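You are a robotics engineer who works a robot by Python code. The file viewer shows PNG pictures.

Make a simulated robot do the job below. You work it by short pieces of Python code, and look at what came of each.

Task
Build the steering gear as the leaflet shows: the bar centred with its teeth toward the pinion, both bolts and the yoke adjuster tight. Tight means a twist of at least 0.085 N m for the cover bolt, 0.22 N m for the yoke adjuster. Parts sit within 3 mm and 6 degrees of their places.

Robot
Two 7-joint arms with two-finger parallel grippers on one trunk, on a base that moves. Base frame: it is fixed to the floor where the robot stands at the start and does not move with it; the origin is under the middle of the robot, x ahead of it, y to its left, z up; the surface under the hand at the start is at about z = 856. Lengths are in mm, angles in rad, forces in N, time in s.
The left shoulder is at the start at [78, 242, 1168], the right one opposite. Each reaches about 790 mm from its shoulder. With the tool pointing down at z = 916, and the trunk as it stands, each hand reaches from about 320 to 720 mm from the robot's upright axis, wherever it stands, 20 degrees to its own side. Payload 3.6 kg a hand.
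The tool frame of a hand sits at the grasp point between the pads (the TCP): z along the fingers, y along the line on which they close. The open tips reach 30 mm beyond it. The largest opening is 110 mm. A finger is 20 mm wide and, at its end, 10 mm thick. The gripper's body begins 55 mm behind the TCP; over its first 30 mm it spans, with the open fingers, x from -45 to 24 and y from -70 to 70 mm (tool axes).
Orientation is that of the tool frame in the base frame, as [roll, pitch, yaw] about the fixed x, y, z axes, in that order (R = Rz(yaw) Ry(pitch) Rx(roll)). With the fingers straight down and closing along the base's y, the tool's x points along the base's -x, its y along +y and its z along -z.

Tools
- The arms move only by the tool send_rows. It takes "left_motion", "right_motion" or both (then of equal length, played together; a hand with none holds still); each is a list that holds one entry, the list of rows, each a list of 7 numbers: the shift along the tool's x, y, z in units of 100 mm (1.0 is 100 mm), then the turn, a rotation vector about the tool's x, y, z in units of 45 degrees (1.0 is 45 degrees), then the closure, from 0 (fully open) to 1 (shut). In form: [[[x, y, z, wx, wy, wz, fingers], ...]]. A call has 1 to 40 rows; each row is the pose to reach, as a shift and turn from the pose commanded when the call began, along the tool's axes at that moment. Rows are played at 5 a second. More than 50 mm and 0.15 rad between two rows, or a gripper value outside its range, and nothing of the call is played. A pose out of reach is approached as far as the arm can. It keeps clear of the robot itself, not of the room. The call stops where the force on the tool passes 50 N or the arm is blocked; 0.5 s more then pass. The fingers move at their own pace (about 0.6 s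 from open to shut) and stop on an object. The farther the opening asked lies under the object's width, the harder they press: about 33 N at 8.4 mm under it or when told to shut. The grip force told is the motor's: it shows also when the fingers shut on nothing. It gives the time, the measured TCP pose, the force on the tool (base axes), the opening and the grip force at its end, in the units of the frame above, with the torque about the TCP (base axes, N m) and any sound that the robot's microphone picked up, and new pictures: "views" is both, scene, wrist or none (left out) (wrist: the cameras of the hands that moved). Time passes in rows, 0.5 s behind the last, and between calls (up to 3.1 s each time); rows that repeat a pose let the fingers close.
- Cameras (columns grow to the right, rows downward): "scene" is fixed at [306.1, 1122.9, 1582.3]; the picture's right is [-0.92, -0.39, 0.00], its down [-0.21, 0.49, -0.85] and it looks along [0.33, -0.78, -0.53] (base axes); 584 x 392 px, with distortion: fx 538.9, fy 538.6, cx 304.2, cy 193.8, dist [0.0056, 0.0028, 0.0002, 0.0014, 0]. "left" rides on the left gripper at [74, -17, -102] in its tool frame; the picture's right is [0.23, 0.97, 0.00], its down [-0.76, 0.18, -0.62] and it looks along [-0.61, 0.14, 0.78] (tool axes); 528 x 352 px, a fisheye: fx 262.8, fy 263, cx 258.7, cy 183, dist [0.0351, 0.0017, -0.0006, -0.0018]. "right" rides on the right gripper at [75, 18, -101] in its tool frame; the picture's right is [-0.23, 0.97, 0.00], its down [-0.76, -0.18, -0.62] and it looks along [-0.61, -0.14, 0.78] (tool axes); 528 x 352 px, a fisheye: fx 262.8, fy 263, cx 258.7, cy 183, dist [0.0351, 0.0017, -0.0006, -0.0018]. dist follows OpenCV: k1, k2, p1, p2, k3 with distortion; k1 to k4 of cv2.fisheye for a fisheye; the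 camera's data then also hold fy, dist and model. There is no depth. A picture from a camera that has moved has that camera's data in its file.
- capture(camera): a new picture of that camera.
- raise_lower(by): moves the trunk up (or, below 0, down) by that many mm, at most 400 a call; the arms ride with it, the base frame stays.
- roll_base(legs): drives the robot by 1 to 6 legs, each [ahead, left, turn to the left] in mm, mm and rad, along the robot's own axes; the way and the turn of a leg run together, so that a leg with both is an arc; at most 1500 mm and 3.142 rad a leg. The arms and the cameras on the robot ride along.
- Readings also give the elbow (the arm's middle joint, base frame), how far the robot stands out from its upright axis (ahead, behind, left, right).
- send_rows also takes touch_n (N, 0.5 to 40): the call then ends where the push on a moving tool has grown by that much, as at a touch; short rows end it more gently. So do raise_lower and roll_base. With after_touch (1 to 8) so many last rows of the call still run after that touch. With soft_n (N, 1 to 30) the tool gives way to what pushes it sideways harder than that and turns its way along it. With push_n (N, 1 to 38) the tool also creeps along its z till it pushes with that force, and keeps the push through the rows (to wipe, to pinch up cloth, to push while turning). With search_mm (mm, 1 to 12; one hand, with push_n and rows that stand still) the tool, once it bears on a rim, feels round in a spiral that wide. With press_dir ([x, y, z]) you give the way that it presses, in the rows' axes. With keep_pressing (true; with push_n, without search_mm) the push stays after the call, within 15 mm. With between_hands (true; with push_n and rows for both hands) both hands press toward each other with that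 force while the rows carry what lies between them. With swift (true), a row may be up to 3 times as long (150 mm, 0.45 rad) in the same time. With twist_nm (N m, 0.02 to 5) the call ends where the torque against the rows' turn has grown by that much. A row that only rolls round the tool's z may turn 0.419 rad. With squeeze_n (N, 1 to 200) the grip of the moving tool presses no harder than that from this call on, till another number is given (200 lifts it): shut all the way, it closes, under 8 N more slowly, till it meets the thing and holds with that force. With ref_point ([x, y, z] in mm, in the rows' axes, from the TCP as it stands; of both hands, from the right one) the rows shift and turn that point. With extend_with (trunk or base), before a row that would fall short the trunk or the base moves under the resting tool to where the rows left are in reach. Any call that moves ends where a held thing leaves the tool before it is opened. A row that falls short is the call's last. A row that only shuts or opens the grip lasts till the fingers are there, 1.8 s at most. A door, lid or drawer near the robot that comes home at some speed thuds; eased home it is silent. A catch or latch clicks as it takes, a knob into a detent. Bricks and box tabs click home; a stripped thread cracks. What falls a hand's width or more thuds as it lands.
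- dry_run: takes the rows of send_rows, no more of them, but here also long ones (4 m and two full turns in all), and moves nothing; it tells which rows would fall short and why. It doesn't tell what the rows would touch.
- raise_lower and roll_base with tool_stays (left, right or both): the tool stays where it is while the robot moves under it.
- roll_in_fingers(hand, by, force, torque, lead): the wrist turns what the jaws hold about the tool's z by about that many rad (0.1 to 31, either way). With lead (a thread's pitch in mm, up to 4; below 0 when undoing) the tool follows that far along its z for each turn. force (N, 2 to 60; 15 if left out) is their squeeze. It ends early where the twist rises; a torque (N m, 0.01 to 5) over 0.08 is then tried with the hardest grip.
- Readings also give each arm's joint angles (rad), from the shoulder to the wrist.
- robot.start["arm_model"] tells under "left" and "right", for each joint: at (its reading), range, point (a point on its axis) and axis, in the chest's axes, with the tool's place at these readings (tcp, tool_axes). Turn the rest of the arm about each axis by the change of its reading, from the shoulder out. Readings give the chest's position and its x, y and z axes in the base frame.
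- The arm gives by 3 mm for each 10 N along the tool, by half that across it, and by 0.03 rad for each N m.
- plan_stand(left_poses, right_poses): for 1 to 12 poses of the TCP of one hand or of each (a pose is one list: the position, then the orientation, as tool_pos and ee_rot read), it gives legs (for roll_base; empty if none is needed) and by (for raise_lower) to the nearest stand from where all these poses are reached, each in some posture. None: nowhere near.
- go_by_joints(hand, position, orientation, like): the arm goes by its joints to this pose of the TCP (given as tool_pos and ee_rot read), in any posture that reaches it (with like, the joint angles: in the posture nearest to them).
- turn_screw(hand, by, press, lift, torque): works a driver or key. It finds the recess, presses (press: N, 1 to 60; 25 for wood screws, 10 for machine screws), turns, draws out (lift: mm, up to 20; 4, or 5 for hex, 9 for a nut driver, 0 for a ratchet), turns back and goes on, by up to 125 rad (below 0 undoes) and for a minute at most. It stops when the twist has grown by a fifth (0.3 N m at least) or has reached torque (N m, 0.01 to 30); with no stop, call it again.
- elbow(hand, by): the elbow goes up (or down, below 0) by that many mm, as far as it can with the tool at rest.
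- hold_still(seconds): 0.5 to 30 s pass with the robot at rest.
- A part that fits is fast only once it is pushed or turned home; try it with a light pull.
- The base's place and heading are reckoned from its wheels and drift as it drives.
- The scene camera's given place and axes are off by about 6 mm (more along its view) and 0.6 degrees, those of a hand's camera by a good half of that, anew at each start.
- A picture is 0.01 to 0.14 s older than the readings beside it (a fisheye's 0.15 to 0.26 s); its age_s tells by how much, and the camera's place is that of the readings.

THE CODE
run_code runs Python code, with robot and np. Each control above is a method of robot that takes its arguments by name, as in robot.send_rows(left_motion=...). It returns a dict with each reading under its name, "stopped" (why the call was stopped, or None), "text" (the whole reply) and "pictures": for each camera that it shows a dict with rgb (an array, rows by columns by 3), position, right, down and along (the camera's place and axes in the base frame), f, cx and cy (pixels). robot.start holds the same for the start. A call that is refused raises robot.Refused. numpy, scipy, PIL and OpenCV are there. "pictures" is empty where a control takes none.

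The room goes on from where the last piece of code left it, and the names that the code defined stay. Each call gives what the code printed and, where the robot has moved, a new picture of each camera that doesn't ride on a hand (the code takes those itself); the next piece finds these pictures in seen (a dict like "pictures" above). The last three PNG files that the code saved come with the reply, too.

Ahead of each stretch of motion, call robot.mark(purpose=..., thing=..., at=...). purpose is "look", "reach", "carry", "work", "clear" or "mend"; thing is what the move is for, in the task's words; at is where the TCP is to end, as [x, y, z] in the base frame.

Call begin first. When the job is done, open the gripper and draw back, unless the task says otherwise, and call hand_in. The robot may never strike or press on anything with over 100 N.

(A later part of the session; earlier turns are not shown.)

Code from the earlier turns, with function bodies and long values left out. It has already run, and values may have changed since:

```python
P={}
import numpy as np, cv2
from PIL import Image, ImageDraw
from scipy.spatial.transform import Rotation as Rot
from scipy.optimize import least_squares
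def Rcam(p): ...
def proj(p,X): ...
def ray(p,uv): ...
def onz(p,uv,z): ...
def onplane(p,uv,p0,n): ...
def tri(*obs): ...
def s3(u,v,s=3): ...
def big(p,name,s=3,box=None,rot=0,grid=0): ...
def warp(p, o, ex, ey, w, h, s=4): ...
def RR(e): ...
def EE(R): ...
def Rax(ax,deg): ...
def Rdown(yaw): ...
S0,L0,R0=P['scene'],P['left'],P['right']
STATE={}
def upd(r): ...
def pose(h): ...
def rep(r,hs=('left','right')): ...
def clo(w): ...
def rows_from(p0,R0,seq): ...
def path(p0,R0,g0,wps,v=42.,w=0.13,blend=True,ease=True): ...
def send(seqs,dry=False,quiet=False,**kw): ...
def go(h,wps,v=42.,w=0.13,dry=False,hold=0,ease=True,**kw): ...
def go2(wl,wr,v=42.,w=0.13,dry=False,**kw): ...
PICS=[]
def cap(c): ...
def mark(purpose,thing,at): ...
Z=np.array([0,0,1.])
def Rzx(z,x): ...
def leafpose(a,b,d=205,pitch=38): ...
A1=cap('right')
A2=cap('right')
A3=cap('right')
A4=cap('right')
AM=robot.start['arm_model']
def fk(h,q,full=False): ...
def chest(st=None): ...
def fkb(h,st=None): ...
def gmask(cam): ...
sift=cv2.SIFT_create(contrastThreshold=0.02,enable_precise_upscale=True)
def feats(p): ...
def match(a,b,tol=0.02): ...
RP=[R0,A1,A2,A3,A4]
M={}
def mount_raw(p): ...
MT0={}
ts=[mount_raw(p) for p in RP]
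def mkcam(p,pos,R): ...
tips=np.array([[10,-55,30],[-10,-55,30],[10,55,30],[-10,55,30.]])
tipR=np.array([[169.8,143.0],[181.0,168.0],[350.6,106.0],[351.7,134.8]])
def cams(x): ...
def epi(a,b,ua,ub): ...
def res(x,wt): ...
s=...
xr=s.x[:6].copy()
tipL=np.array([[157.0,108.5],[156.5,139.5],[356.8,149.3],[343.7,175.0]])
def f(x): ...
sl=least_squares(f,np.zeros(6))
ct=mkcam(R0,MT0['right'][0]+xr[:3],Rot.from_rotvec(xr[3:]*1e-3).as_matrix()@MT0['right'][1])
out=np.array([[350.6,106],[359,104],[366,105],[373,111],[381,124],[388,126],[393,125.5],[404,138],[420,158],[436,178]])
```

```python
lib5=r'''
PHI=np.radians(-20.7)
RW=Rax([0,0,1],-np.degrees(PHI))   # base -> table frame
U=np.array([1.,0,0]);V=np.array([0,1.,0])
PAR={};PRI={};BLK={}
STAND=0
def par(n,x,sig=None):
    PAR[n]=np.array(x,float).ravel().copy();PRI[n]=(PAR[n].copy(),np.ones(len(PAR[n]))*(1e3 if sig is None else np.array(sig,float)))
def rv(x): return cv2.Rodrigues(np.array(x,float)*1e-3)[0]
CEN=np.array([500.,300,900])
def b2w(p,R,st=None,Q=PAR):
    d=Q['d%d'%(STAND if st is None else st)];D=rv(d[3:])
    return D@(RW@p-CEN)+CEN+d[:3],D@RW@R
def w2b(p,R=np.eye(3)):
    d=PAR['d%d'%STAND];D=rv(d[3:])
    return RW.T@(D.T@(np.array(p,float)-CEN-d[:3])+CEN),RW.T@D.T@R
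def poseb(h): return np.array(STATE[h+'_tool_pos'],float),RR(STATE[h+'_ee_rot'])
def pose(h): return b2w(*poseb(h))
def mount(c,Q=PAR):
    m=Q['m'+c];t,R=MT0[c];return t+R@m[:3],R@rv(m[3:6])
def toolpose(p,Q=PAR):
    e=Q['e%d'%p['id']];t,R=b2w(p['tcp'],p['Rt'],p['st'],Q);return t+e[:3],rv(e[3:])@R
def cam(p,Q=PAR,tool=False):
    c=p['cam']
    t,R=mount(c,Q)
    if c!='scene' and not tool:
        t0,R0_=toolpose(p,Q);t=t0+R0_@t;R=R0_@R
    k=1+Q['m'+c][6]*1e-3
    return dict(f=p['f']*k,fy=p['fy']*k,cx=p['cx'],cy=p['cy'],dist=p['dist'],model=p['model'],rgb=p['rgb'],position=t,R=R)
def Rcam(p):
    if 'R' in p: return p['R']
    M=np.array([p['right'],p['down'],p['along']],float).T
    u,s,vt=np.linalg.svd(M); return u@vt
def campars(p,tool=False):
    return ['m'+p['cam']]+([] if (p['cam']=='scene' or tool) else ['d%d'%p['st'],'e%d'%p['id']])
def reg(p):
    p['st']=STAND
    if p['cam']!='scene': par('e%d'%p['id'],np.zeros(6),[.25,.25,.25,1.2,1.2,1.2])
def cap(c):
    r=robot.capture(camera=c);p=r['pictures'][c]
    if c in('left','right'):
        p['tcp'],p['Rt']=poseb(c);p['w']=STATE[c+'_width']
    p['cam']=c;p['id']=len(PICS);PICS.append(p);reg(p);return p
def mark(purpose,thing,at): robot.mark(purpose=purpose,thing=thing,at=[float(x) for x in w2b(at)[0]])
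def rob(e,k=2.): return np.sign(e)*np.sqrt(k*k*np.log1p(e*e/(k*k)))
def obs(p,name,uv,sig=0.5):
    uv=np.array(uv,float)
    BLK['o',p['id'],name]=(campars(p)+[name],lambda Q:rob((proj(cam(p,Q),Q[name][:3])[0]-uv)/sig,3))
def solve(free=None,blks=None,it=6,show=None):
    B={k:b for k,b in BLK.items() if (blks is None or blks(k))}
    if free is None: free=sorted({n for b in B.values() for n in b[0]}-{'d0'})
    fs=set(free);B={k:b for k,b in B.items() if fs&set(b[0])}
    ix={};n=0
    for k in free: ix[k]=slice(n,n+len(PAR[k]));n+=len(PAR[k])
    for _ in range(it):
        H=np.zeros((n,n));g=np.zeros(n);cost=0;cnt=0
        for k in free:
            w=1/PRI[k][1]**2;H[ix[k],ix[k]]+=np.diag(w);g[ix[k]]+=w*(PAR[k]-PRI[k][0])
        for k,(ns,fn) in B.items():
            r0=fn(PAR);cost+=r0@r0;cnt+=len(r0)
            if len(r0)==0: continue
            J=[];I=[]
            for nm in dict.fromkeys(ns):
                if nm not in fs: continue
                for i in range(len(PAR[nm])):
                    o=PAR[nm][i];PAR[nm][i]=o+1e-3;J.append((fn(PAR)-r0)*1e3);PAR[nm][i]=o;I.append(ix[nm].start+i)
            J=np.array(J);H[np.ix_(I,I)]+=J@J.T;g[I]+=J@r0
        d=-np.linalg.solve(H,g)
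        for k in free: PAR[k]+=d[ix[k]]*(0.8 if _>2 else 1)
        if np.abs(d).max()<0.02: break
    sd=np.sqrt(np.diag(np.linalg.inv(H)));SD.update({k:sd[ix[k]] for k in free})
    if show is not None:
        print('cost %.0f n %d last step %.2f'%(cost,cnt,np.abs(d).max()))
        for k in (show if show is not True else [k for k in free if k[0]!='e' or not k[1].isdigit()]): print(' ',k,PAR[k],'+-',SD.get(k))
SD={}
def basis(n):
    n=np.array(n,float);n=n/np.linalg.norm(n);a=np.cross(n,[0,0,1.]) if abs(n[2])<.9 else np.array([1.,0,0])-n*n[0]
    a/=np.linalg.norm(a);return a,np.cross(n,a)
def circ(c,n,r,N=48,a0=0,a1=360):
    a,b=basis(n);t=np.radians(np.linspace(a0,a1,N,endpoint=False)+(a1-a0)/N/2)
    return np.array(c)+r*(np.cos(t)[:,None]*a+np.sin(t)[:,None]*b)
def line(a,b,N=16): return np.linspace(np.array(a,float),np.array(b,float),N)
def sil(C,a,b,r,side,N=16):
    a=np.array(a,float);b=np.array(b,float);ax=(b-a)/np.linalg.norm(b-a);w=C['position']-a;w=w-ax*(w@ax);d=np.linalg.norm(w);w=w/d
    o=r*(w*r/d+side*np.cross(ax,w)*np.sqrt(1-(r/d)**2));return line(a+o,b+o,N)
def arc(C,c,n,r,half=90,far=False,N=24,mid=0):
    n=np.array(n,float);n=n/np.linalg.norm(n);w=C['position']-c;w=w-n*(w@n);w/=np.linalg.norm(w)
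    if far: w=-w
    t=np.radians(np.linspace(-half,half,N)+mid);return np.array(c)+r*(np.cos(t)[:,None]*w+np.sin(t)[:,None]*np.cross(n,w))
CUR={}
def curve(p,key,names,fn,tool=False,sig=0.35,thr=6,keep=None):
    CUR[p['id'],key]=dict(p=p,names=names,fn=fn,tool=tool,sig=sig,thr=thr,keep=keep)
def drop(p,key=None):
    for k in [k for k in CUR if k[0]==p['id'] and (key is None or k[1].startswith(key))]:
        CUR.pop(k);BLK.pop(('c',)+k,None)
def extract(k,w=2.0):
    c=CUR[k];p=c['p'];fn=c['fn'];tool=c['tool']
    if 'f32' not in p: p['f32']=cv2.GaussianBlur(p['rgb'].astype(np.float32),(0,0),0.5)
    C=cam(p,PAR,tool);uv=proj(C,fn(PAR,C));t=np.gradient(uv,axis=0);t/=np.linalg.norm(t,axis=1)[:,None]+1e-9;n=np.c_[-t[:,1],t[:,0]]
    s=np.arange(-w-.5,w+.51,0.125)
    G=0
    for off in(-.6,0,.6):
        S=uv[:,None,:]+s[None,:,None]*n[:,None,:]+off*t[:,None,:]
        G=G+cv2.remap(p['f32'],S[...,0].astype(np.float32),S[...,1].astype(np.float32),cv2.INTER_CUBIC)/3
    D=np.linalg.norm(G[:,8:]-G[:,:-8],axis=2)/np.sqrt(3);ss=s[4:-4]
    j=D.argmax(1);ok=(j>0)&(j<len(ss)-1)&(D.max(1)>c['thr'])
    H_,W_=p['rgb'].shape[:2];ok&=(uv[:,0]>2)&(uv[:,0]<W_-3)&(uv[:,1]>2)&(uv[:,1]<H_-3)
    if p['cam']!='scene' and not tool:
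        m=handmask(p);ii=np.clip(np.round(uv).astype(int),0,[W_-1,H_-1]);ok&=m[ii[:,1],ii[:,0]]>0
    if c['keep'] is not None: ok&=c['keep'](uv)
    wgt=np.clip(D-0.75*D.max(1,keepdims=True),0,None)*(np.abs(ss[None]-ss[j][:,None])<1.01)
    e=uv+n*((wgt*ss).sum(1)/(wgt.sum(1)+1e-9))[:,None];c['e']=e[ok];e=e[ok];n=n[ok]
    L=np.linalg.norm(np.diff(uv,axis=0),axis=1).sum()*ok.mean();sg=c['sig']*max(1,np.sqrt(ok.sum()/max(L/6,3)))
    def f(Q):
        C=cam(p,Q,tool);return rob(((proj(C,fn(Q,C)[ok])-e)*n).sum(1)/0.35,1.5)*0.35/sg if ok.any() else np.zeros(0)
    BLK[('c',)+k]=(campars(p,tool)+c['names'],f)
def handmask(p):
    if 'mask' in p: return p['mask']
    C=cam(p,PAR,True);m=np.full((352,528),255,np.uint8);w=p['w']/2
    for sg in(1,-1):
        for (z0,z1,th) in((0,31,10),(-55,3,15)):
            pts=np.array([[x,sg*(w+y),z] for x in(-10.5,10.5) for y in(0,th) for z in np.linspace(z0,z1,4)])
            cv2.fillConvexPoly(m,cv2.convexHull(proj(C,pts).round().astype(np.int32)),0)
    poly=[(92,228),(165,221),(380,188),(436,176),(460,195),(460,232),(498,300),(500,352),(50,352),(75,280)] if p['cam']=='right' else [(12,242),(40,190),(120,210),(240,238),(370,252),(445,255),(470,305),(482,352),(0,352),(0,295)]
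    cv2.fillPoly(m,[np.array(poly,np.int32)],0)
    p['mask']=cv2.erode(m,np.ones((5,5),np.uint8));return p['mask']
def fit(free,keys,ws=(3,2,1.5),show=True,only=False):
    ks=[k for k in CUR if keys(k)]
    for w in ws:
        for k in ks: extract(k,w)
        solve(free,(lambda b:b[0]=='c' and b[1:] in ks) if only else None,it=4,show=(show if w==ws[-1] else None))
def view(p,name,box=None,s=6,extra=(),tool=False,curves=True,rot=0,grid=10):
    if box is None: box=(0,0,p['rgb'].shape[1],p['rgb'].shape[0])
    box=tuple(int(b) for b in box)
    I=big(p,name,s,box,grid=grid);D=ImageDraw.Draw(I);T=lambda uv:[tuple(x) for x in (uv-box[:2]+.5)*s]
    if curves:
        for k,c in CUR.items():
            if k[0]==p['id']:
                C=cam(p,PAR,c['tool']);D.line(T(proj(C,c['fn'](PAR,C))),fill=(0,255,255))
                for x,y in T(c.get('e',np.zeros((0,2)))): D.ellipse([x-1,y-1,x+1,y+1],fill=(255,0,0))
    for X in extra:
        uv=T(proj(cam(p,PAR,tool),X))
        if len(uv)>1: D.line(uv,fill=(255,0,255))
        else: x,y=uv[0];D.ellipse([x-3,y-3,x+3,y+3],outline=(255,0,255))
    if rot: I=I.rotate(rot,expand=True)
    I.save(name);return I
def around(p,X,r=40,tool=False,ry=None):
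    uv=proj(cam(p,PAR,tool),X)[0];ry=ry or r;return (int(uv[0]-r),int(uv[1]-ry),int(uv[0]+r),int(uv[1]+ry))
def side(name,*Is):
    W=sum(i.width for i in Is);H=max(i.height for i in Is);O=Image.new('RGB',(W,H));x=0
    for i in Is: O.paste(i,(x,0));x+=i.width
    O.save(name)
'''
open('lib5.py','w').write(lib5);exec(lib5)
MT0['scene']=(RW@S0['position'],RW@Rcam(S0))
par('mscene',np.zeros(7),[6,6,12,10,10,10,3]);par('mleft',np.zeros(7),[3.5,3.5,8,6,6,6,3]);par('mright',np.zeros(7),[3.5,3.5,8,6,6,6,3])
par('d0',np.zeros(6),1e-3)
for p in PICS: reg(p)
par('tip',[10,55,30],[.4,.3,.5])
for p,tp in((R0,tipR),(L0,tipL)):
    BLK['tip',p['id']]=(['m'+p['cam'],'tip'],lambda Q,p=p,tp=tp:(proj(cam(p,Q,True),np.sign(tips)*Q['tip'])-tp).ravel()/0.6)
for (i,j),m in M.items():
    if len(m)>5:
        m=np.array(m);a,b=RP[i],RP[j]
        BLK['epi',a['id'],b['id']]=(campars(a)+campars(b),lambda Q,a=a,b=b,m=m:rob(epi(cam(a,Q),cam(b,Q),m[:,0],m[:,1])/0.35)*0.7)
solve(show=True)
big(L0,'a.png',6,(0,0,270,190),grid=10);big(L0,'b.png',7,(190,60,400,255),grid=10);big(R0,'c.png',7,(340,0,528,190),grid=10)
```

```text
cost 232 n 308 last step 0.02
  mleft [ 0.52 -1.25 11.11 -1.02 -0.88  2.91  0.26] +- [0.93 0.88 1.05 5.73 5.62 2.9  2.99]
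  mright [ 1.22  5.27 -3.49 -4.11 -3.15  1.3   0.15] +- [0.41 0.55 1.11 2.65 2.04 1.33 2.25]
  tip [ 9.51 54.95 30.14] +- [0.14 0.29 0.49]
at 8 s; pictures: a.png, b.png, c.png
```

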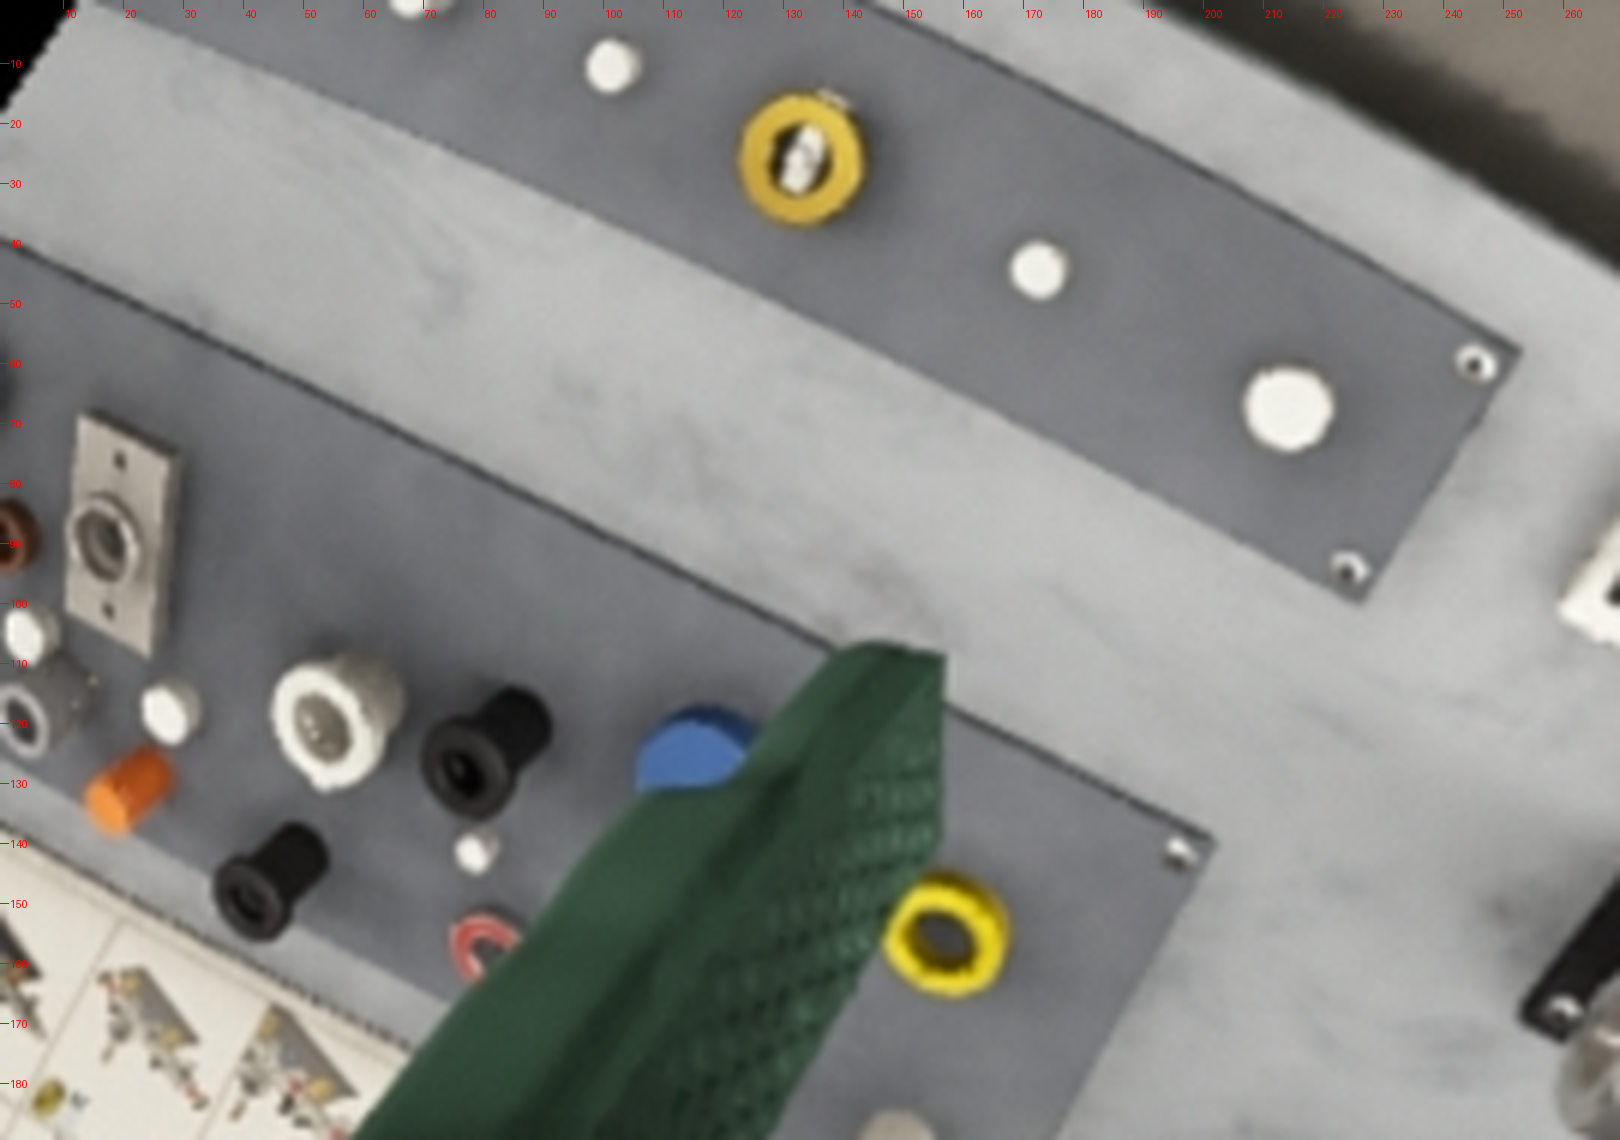

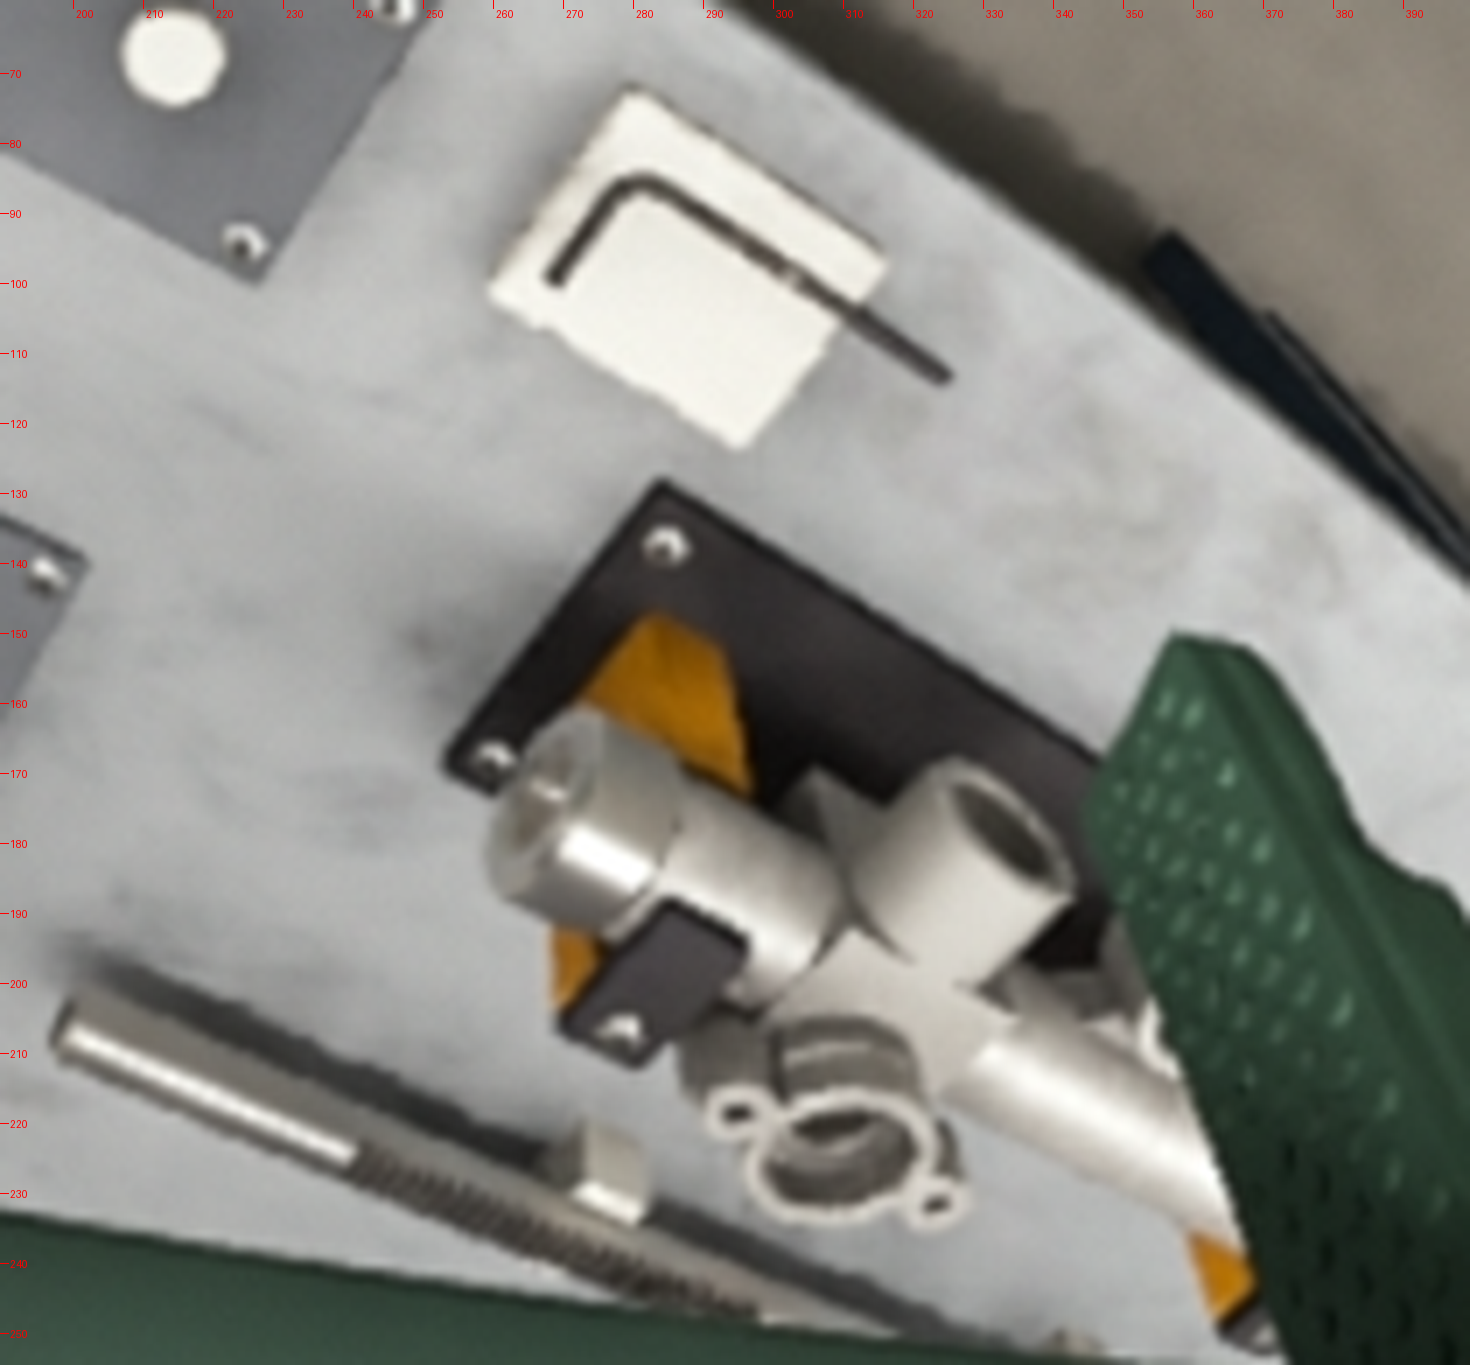

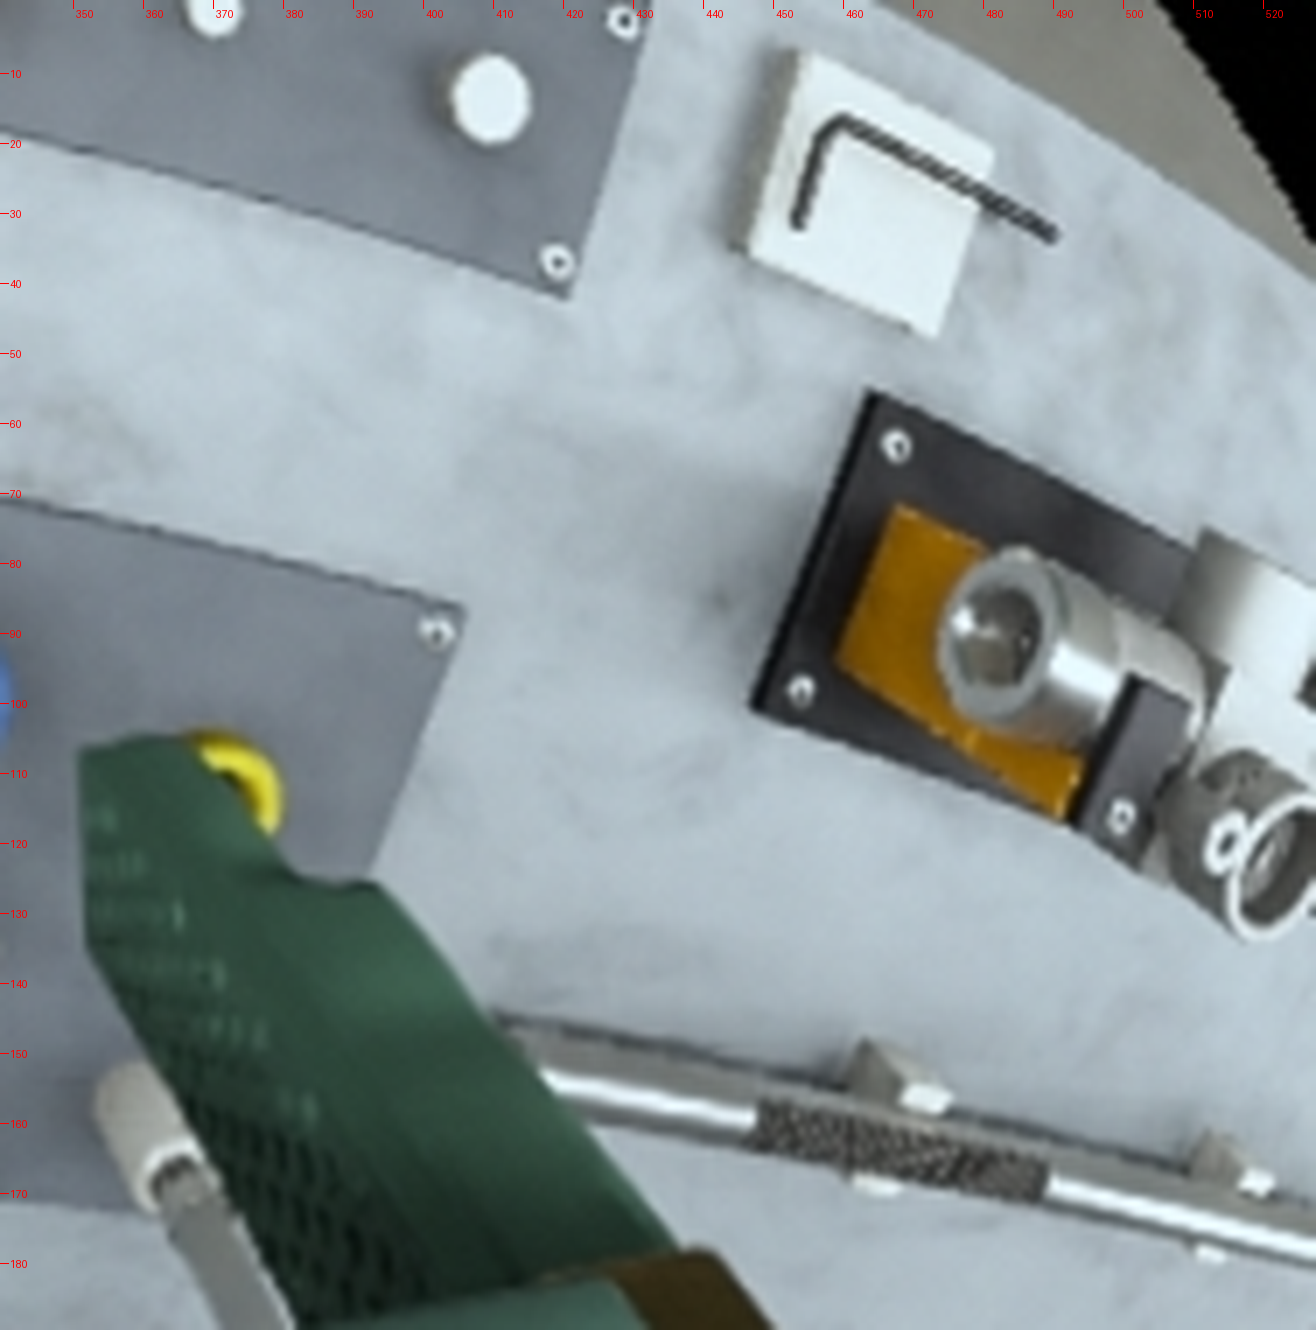

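```python
def clicks(p,box,s,d,sig=0.5):
    for n,(x,y) in d.items():
        CL.setdefault(n,{})[p['id']]=(np.array([box[0]+x/s-.5,box[1]+y/s-.5]),sig)
CL={}
def commit():
    for n,o in CL.items():
        if n not in PAR:
            if len(o)<2: continue
            par(n,tri(*[(cam(PICS[i]),uv) for i,(uv,_) in o.items()])[0])
        for i,(uv,sg) in o.items(): obs(PICS[i],n,uv,sg)
clicks(S0,(285,115),8,dict(bush=(872,341),b1=(819,397),b2=(718,222),orange=(833,175),yoke=(944,148),dust=(1044,87),seal=(1108,208),cvF=(1014,260),cvN=(1154,313),cvC=(1084,270),pegA=(893,264),pegB=(1008,196),pegC=(688,411),bear=(569,385),bolt1=(497,506),bolt2=(584,455),blue=(741,550),yel1=(525,655),gold=(1312,742),t2b=(1189,852),t2c=(1415,668),spring=(375,450)))
clicks(S0,(180,195),7,dict(holeR=(1007,103),holeL=(863,193),tower=(938,152),psNR=(1229,466),psNL=(690,877),csL=(458,484),pcNR=(1273,476),pcNL=(501,1086),t2sFL=(1501,303),t2cFL=(1463,313),t2a=(1652,275),keyL=(1385,613),keyS=(1473,415),kbFR=(1464,396),kbNR=(1622,481),kbNL=(1477,604),kbFL=(1317,515),eye1=(921,459),eye2=(455,787),port=(1127,383),endL=(158,870)))
clicks(L0,(0,0),6,dict(gold=(801,159),t2b=(1038,270),t2c=(611,66),t2a=(1289,409),t2sNL=(1475,362),t2sFL=(1346,570),t2cFL=(1364,603),t1sNL=(1179,851),t1cNL=(1219,843),cvN=(120,459),cvF=(108,610),cvC=(102,540),bush=(322,724),b1=(467,768),b2=(252,898),pegA=(166,714),pegB=(26,635),pegC=(473,853),orange=(109,809),yoke=(18,722),yel1=(944,937)))
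clicks(L0,(190,60),7,dict(keyS=(553,286),keyL=(951,378),kbNR=(632,88),kbNL=(888,264),kbFL=(740,451),kbFR=(486,293),psNR=(665,545),psFR=(493,760),pcNR=(661,478),csR=(618,1028),holeR=(738,1113),holeL=(937,1203),tower=(838,1157),port=(1008,825),endR=(550,790)))
clicks(R0,(340,0),7,dict(t2a=(492,99),t2sNL=(624,19),t2sFL=(557,261),t2cFL=(571,299),t1sNL=(437,631),t1cNL=(467,607),keyS=(797,229),keyL=(1057,238),kbNR=(800,48),kbNL=(995,153),kbFL=(937,338),kbFR=(750,254),psNR=(896,445),psFR=(801,688),pcNR=(873,391),csR=(1121,817),holeR=(1226,842),endR=(995,640)))
clicks(R0,(110,45),6,dict(yel2=(197,212),seal=(310,374),cvN=(486,216),cvF=(486,399),cvC=(486,313),pegB=(352,479),pegA=(581,497),dust=(176,555),yoke=(395,559),orange=(533,619),b2=(768,648),bush=(856,411),b1=(1076,386),pegC=(1020,512),bear=(1044,624),blue=(1318,331),bolt2=(1229,541),bolt1=(1361,558),spring=(1303,695)))
commit();solve(show=True)
cs=cam(S0)
def uvc(n,p): return CL[n][p['id']][0]
zH=(PAR['endR'][2]+PAR['port'][2])/2
print('endL',onz(cs,uvc('endL',S0),zH))
for n in('eye1','eye2'): print(n,[onz(cs,uvc(n,S0),zH+d) for d in(0,10,17)])
print('pinion base',onz(cs,(285+254/8-.5,115+596/8-.5),858))
```

```text
cost 264 n 526 last step 0.06
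  b1 [586.67 105.51 889.43] +- [1.71 0.97 3.03]
  b2 [686.91  26.66 889.46] +- [2.57 1.19 3.63]
  bear [682.17 115.77 862.74] +- [2.39 1.23 3.49]
  blue [564.25 176.68 871.47] +- [1.63 1.24 3.06]
  bolt1 [636.32 210.93 873.4 ] +- [1.98 1.4  3.09]
  bolt2 [636.72 166.1  873.94] +- [2.01 1.27 3.19]
  bush [607.4   44.36 879.5 ] +- [1.96 1.07 3.39]
  csR [479.54 468.11 973.41] +- [1.54 2.02 2.48]
  cvC [592.75 -68.41 868.29] +- [2.14 1.64 3.99]
  cvF [623.95 -69.49 861.65] +- [2.41 1.71 4.15]
  cvN [565.01 -70.61 860.39] +- [1.94 1.61 3.95]
  dust [ 681.01 -173.65  876.58] +- [3.44 3.13 5.13]
  endR [455.12 433.86 937.31] +- [1.44 1.86 2.67]
  gold [380.1  137.68 862.16] +- [1.43 1.62 3.85]
  holeL [470.6  554.01 991.26] +- [1.49 2.17 2.08]
  holeR [471.7  493.85 990.82] +- [1.29 1.81 2.03]
  kbFL [387.84 447.79 860.26] +- [1.27 1.79 2.64]
  kbFR [388.73 373.17 860.91] +- [1.2  1.47 2.65]
  kbNL [329.82 447.33 859.31] +- [1.22 1.74 2.62]
  kbNR [330.22 372.54 858.38] +- [1.15 1.43 2.66]
  keyL [342.58 475.41 866.  ] +- [1.24 1.86 2.57]
  keyS [377.52 383.68 864.84] +- [1.18 1.49 2.62]
  mleft [  0.74  -2.5   10.83 -10.24  -2.86   5.04   1.13] +- [0.61 0.58 1.03 3.21 3.52 1.87 2.52]
  mright [ 1.16  5.47 -3.32 -2.71 -2.52 -0.63 -1.34] +- [0.38 0.53 1.1  2.42 1.83 1.19 1.94]
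  mscene [-7.21 -2.21 -2.96 -3.56 10.32 10.72 -0.54] +- [4.11 3.71 6.44 3.6  3.3  4.52 2.88]
  orange [691.51 -49.86 880.27] +- [2.91 1.65 4.11]
  pcNR [409.36 438.   854.29] +- [1.31 1.79 2.71]
  pegA [655.41 -38.67 860.66] +- [2.57 1.54 4.08]
  pegB [ 657.04 -115.25  859.19] +- [2.89 2.23 4.58]
  pegC [642.82 100.86 861.74] +- [2.12 1.08 3.39]
  port [400.47 522.89 944.63] +- [1.3  2.03 2.21]
  psFR [500.37 448.93 860.05] +- [1.78 2.36 3.5 ]
  psNR [420.8  448.06 859.78] +- [1.31 1.8  2.65]
  seal [ 619.67 -126.68  862.45] +- [2.58 2.35 4.72]
  spring [691.75 207.27 871.39] +- [2.3  1.44 3.21]
  t1cNL [509.93 329.41 851.9 ] +- [1.62 1.57 3.21]
  t1sNL [517.67 320.08 855.26] +- [1.64 1.53 3.17]
  t2a [378.01 283.41 862.68] +- [1.12 1.15 2.63]
  t2b [378.89 208.   858.57] +- [1.35 1.25 3.48]
  t2c [380.56  73.94 858.38] +- [1.56 2.24 4.29]
  t2cFL [419.   328.78 851.95] +- [1.23 1.35 2.72]
  t2sFL [411.34 319.26 855.07] +- [1.2  1.31 2.7 ]
  t2sNL [343.75 318.02 855.83] +- [1.16 1.3  3.  ]
  tip [ 9.53 54.95 30.15] +- [0.14 0.29 0.49]
  tower [471.24 523.57 989.85] +- [1.5  2.01 2.11]
  yel1 [579.48 266.69 866.69] +- [2.26 1.46 3.34]
  yoke [672.92 -94.9  882.29] +- [2.95 2.02 4.35]
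endL [452.97 814.73 940.97]
eye1 [array([423.57, 581.75, 940.97]), array([415.35, 590.79, 950.97]), array([409.6 , 597.11, 957.97])]
eye2 [array([422.41, 749.12, 940.97]), array([414.21, 755.56, 950.97]), array([408.47, 760.07, 957.97])]
pinion base [674.8  286.75 858.  ]
at 8 s; pictures: none, as the robot has not moved
```

```python
lib6=r'''
CH0=(np.array([59.5,0.5,1171.]),chest(robot.start)[1])
def ik(h,p,R,q0,it=60,wn=None):
    lo,hi=np.array(AM[h]['range']).T;q=np.array(q0,float)
    for _ in range(it):
        t,Rt,pts,axs=fk(h,q,True)
        e=np.r_[(p-t)/300,Rot.from_matrix(R@Rt.T).as_rotvec()]
        if np.abs(e).max()<1e-4: break
        J=np.vstack([np.cross(axs,t-pts).T/300,axs.T])
        m=np.minimum(q-lo,hi-q);Wi=np.clip(m/0.3,0.02,1)
        Ji=(Wi[:,None]*J.T)@np.linalg.inv(J@(Wi[:,None]*J.T)+1e-4*np.eye(6))
        d=Ji@e;d*=min(1,0.3/np.abs(d).max());q=np.clip(q+d,lo,hi)
    return q,np.abs(e).max()
def tostand(p,R,st,ch=None):
    c,C=ch or CH0;A=Rax(Z,st[2]);pb=A.T@(np.array(p,float)-[st[0],st[1],0]);return C.T@(pb-c),C.T@A.T@R
def fromchest(X,st,ch=None):
    c,C=ch or CH0;return (X@C.T+c)@Rax(Z,st[2]).T+[st[0],st[1],0]
def sols(h,p,R,st,n=40,ch=None,top=6):
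    rng=np.random.default_rng(0);lo,hi=np.array(AM[h]['range']).T;out=[]
    pc,Rc=tostand(p,R,st,ch)
    for i in range(n):
        q0=rng.uniform(lo,hi);q0[:4]=np.array([1.6,.7,-1.5,1.4])+rng.normal(0,.5,4)
        q,e=ik(h,pc,Rc,np.clip(q0,lo,hi),40)
        if e<1e-3: out.append((np.minimum(q-lo,hi-q).min(),q,fromchest(fk(h,q,True)[2][3],st,ch)))
    out.sort(key=lambda x:-x[0])
    for m,q,el in out[:top]: print('   m %.2f'%m,q,'elbow',el.round())
    if not out: print('   none')
    return out
def standnow():
    x,y,th=STATE['robot x, y, heading'];p,R=b2w(np.array([x,y,0.]),Rax(Z,np.degrees(th)))
    return np.array([p[0],p[1],np.degrees(np.arctan2(R[1,0],R[0,0]))])
def asif(p,R,st):
    """the pose now that equals (p,R) from stand st"""
    s0=standnow();A=Rax(Z,s0[2]-st[2]);return A@(np.array(p,float)-[st[0],st[1],0])+[s0[0],s0[1],0],A@R
def leg_to(st):
    s0=standnow();d=Rax(Z,-s0[2])@np.array([st[0]-s0[0],st[1]-s0[1],0]);th=np.radians(st[2]-s0[2])
    if abs(th)>1e-3:
        A=np.array([[np.sin(th),-(1-np.cos(th))],[1-np.cos(th),np.sin(th)]])/th;d=np.linalg.solve(A,d[:2])
    return [float(d[0]),float(d[1]),float(th)]
def drive(st,**kw):
    global STAND
    r=robot.roll_base(legs=[leg_to(st)],**kw);upd(r)
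    old=PAR['d%d'%STAND].copy();STAND+=1;par('d%d'%STAND,old,[10,10,.5,.7,.7,15])
    rep(r);print('stand',standnow());return r
'''
open('lib6.py','w').write(lib6);exec(lib6)
print(standnow())
ST1=(0,90,-15);ST2=(0,420,-15)
for yaw in(-15,-60,-105,30):
    print('pick',yaw);sols('left',[607,44,905],Rdown(yaw),ST1,20,top=4)
print('insert');sols('left',[454,850,941],Rzx(-V,Z),ST2,30)
print('bar pick');sols('left',[630,680,915],Rdown(0),ST2,20,top=4)
print('bar start');sols('left',[454,140,961],Rdown(0),ST2,20,top=4)
print('R axial');sols('right',[454,130,941],Rzx(V,Z-U),ST2,20,top=4);sols('right',[454,360,941],Rzx(V,Z+U),ST2,20,top=4)
```

```text
[ 2.41 -1.01 20.53]
pick -15
   m 0.69 [ 1.59  0.29 -1.57  1.11  2.02 -1.78  1.38] elbow [ 448.  284. 1125.]
   m 0.69 [ 1.55  0.29 -1.48  1.11  1.98 -1.85  1.4 ] elbow [ 446.  284. 1113.]
   m 0.65 [ 1.77  0.26 -1.92  1.11  2.21 -1.53  1.27] elbow [ 451.  276. 1170.]
   m 0.62 [ 1.33  0.22 -1.04  1.11  1.78 -2.18  1.5 ] elbow [ 431.  271. 1059.]
pick -60
   m 0.69 [ 1.56  0.29 -1.5   1.11  1.99 -1.83  0.61] elbow [ 447.  284. 1117.]
   m 0.69 [ 1.65  0.29 -1.68  1.11  2.07 -1.7   0.56] elbow [ 450.  283. 1139.]
   m 0.69 [ 1.51  0.28 -1.41  1.11  1.95 -1.9   0.64] elbow [ 445.  284. 1104.]
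   m 0.68 [ 1.72  0.28 -1.82  1.11  2.15 -1.6   0.52] elbow [ 451.  280. 1157.]
pick -105
   m 0.68 [ 1.48  0.28 -1.36  1.11  1.92 -1.94 -0.14] elbow [ 443.  283. 1098.]
   m 0.67 [ 1.46  0.27 -1.31  1.11  1.9  -1.97 -0.13] elbow [ 442.  282. 1091.]
   m 0.67 [ 1.73  0.27 -1.83  1.11 -1.93  1.59  1.92] elbow [ 451.  279. 1160.]
   m 0.62 [ 1.59  0.29 -1.56  1.11 -2.24  1.79  1.84] elbow [ 448.  284. 1123.]
pick 30
   m 0.69 [ 1.59  0.29 -1.57  1.11  2.02 -1.78  2.17] elbow [ 448.  284. 1125.]
   m 0.69 [ 1.57  0.29 -1.52  1.11  2.   -1.81  2.18] elbow [ 447.  284. 1119.]
   m 0.68 [ 1.72  0.28 -1.8   1.11 -1.96  1.61 -2.01] elbow [ 451.  280. 1156.]
   m 0.68 [ 1.72  0.28 -1.81  1.11 -1.95  1.61 -2.01] elbow [ 451.  280. 1156.]
insert
   m 0.22 [ 1.48  1.42 -2.34  0.93 -1.8  -2.51  1.7 ] elbow [ 277.  912. 1131.]
   m 0.11 [ 1.56  1.4  -2.46  0.93 -0.62  2.52  2.83] elbow [ 280.  911. 1133.]
   m 0.07 [-0.01  1.07  0.26  0.93 -1.64  2.64 -2.93] elbow [ 214.  900. 1022.]
   m 0.07 [ 0.01  1.05  0.3   0.93 -1.71  2.67 -2.94] elbow [ 214.  897. 1016.]
   m 0.06 [ 1.59  1.4  -2.51  0.93 -1.74 -2.53  1.69] elbow [ 282.  910. 1134.]
   m 0.03 [ 1.05  1.45 -1.77  0.93 -0.72  2.46  2.97] elbow [ 264.  917. 1121.]
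bar pick
   m 0.87 [ 1.38  1.   -1.24  1.39  2.   -1.91  1.24] elbow [ 380.  825. 1111.]
   m 0.84 [ 1.47  1.01 -1.37  1.39  2.02 -1.84  1.21] elbow [ 381.  827. 1124.]
   m 0.77 [ 1.73  1.01 -1.77  1.39  2.1  -1.64  1.13] elbow [ 386.  826. 1161.]
   m 0.74 [ 1.17  0.93 -0.89  1.39  1.94 -2.12  1.31] elbow [ 376.  816. 1075.]
bar start
   none
R axial
   m 0.41 [ 1.48  0.68 -1.93  1.08 -2.46 -1.74  0.76] elbow [ 207.  -68. 1092.]
   m 0.17 [ 1.31  0.71 -1.61  1.08 -2.69 -1.73  0.89] elbow [ 192.  -69. 1063.]
   m 0.16 [ 1.46  0.69 -1.9   1.08 -0.41  1.73  2.85] elbow [ 205.  -68. 1089.]
   m 0.08 [ 1.71  0.54 -2.49  1.08 -0.01  1.86  2.53] elbow [ 242.  -46. 1137.]
   m 0.77 [ 0.95  0.37 -1.1   1.41 -1.02  1.13 -1.11] elbow [205.  24. 965.]
   m 0.77 [ 0.95  0.37 -1.1   1.41 -1.03  1.13 -1.11] elbow [205.  24. 965.]
   m 0.36 [ 1.63  0.31 -2.2   1.41 -2.21 -1.09  1.77] elbow [ 285.   18. 1120.]
   m 0.35 [ 0.59 -0.05 -0.32  1.41 -2.07  1.81 -1.1 ] elbow [169. 152. 896.]
at 8 s; pictures: none, as the robot has not moved
```

```python
s0=standnow();ST1=(s0[0],s0[1],-8);ST2=(0,700,15)
pl,Rl=asif([607,44,1075],Rdown(-8),ST1)
pr,Rr=asif([540,610,1160],Rdown(-90),ST2)
print(pl,pr)
go2([(pl,Rl,clo(62))],[(pr,Rr,clo(70))],dry=True)
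```

```text
[ 512.1   327.28 1075.  ] [ 548.57  -38.57 1160.  ]
every row is in reach
at 8 s; pictures: scene
```

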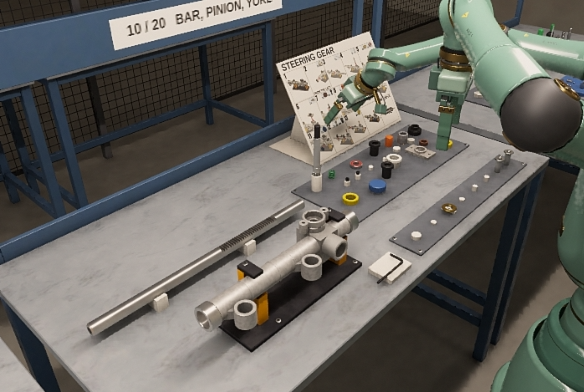

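```python
mark('reach','white bushing',pl)
r=go2([(pl,Rl,clo(62))],[(pr,Rr,clo(70))])
L1=cap('left');R1=cap('right')
big(L1,'a.png',3,grid=20);big(R1,'b.png',3,grid=20)
```

```text
t 12.2 stopped: None
  left [594.7, 126.0, 1075.2] [-179.9    0.1  180. ] F [-0.6, 0.2, 0.1] T [0.01, -0.02, -0.01] w 62.2 gf 0.1 q [ 1.98  0.33 -1.66  1.14  2.46 -2.03  1.49]
  right [500.4, -229.8, 1158.9] [-179.8    0.2   74.8] F [0.2, -0.4, 0.1] T [-0.03, -0.02, 0.0] w 69.9 gf 0.1 q [ 2.26  0.73 -1.72  1.6  -1.95  2.19 -1.2 ]
  extra {"left joints allow a turn about the tool's z of": [5.061, -1.92], "right joints allow a turn about the tool's z of": [4.538, -1.745]}
at 12 s; pictures: scene, a.png, b.png
```

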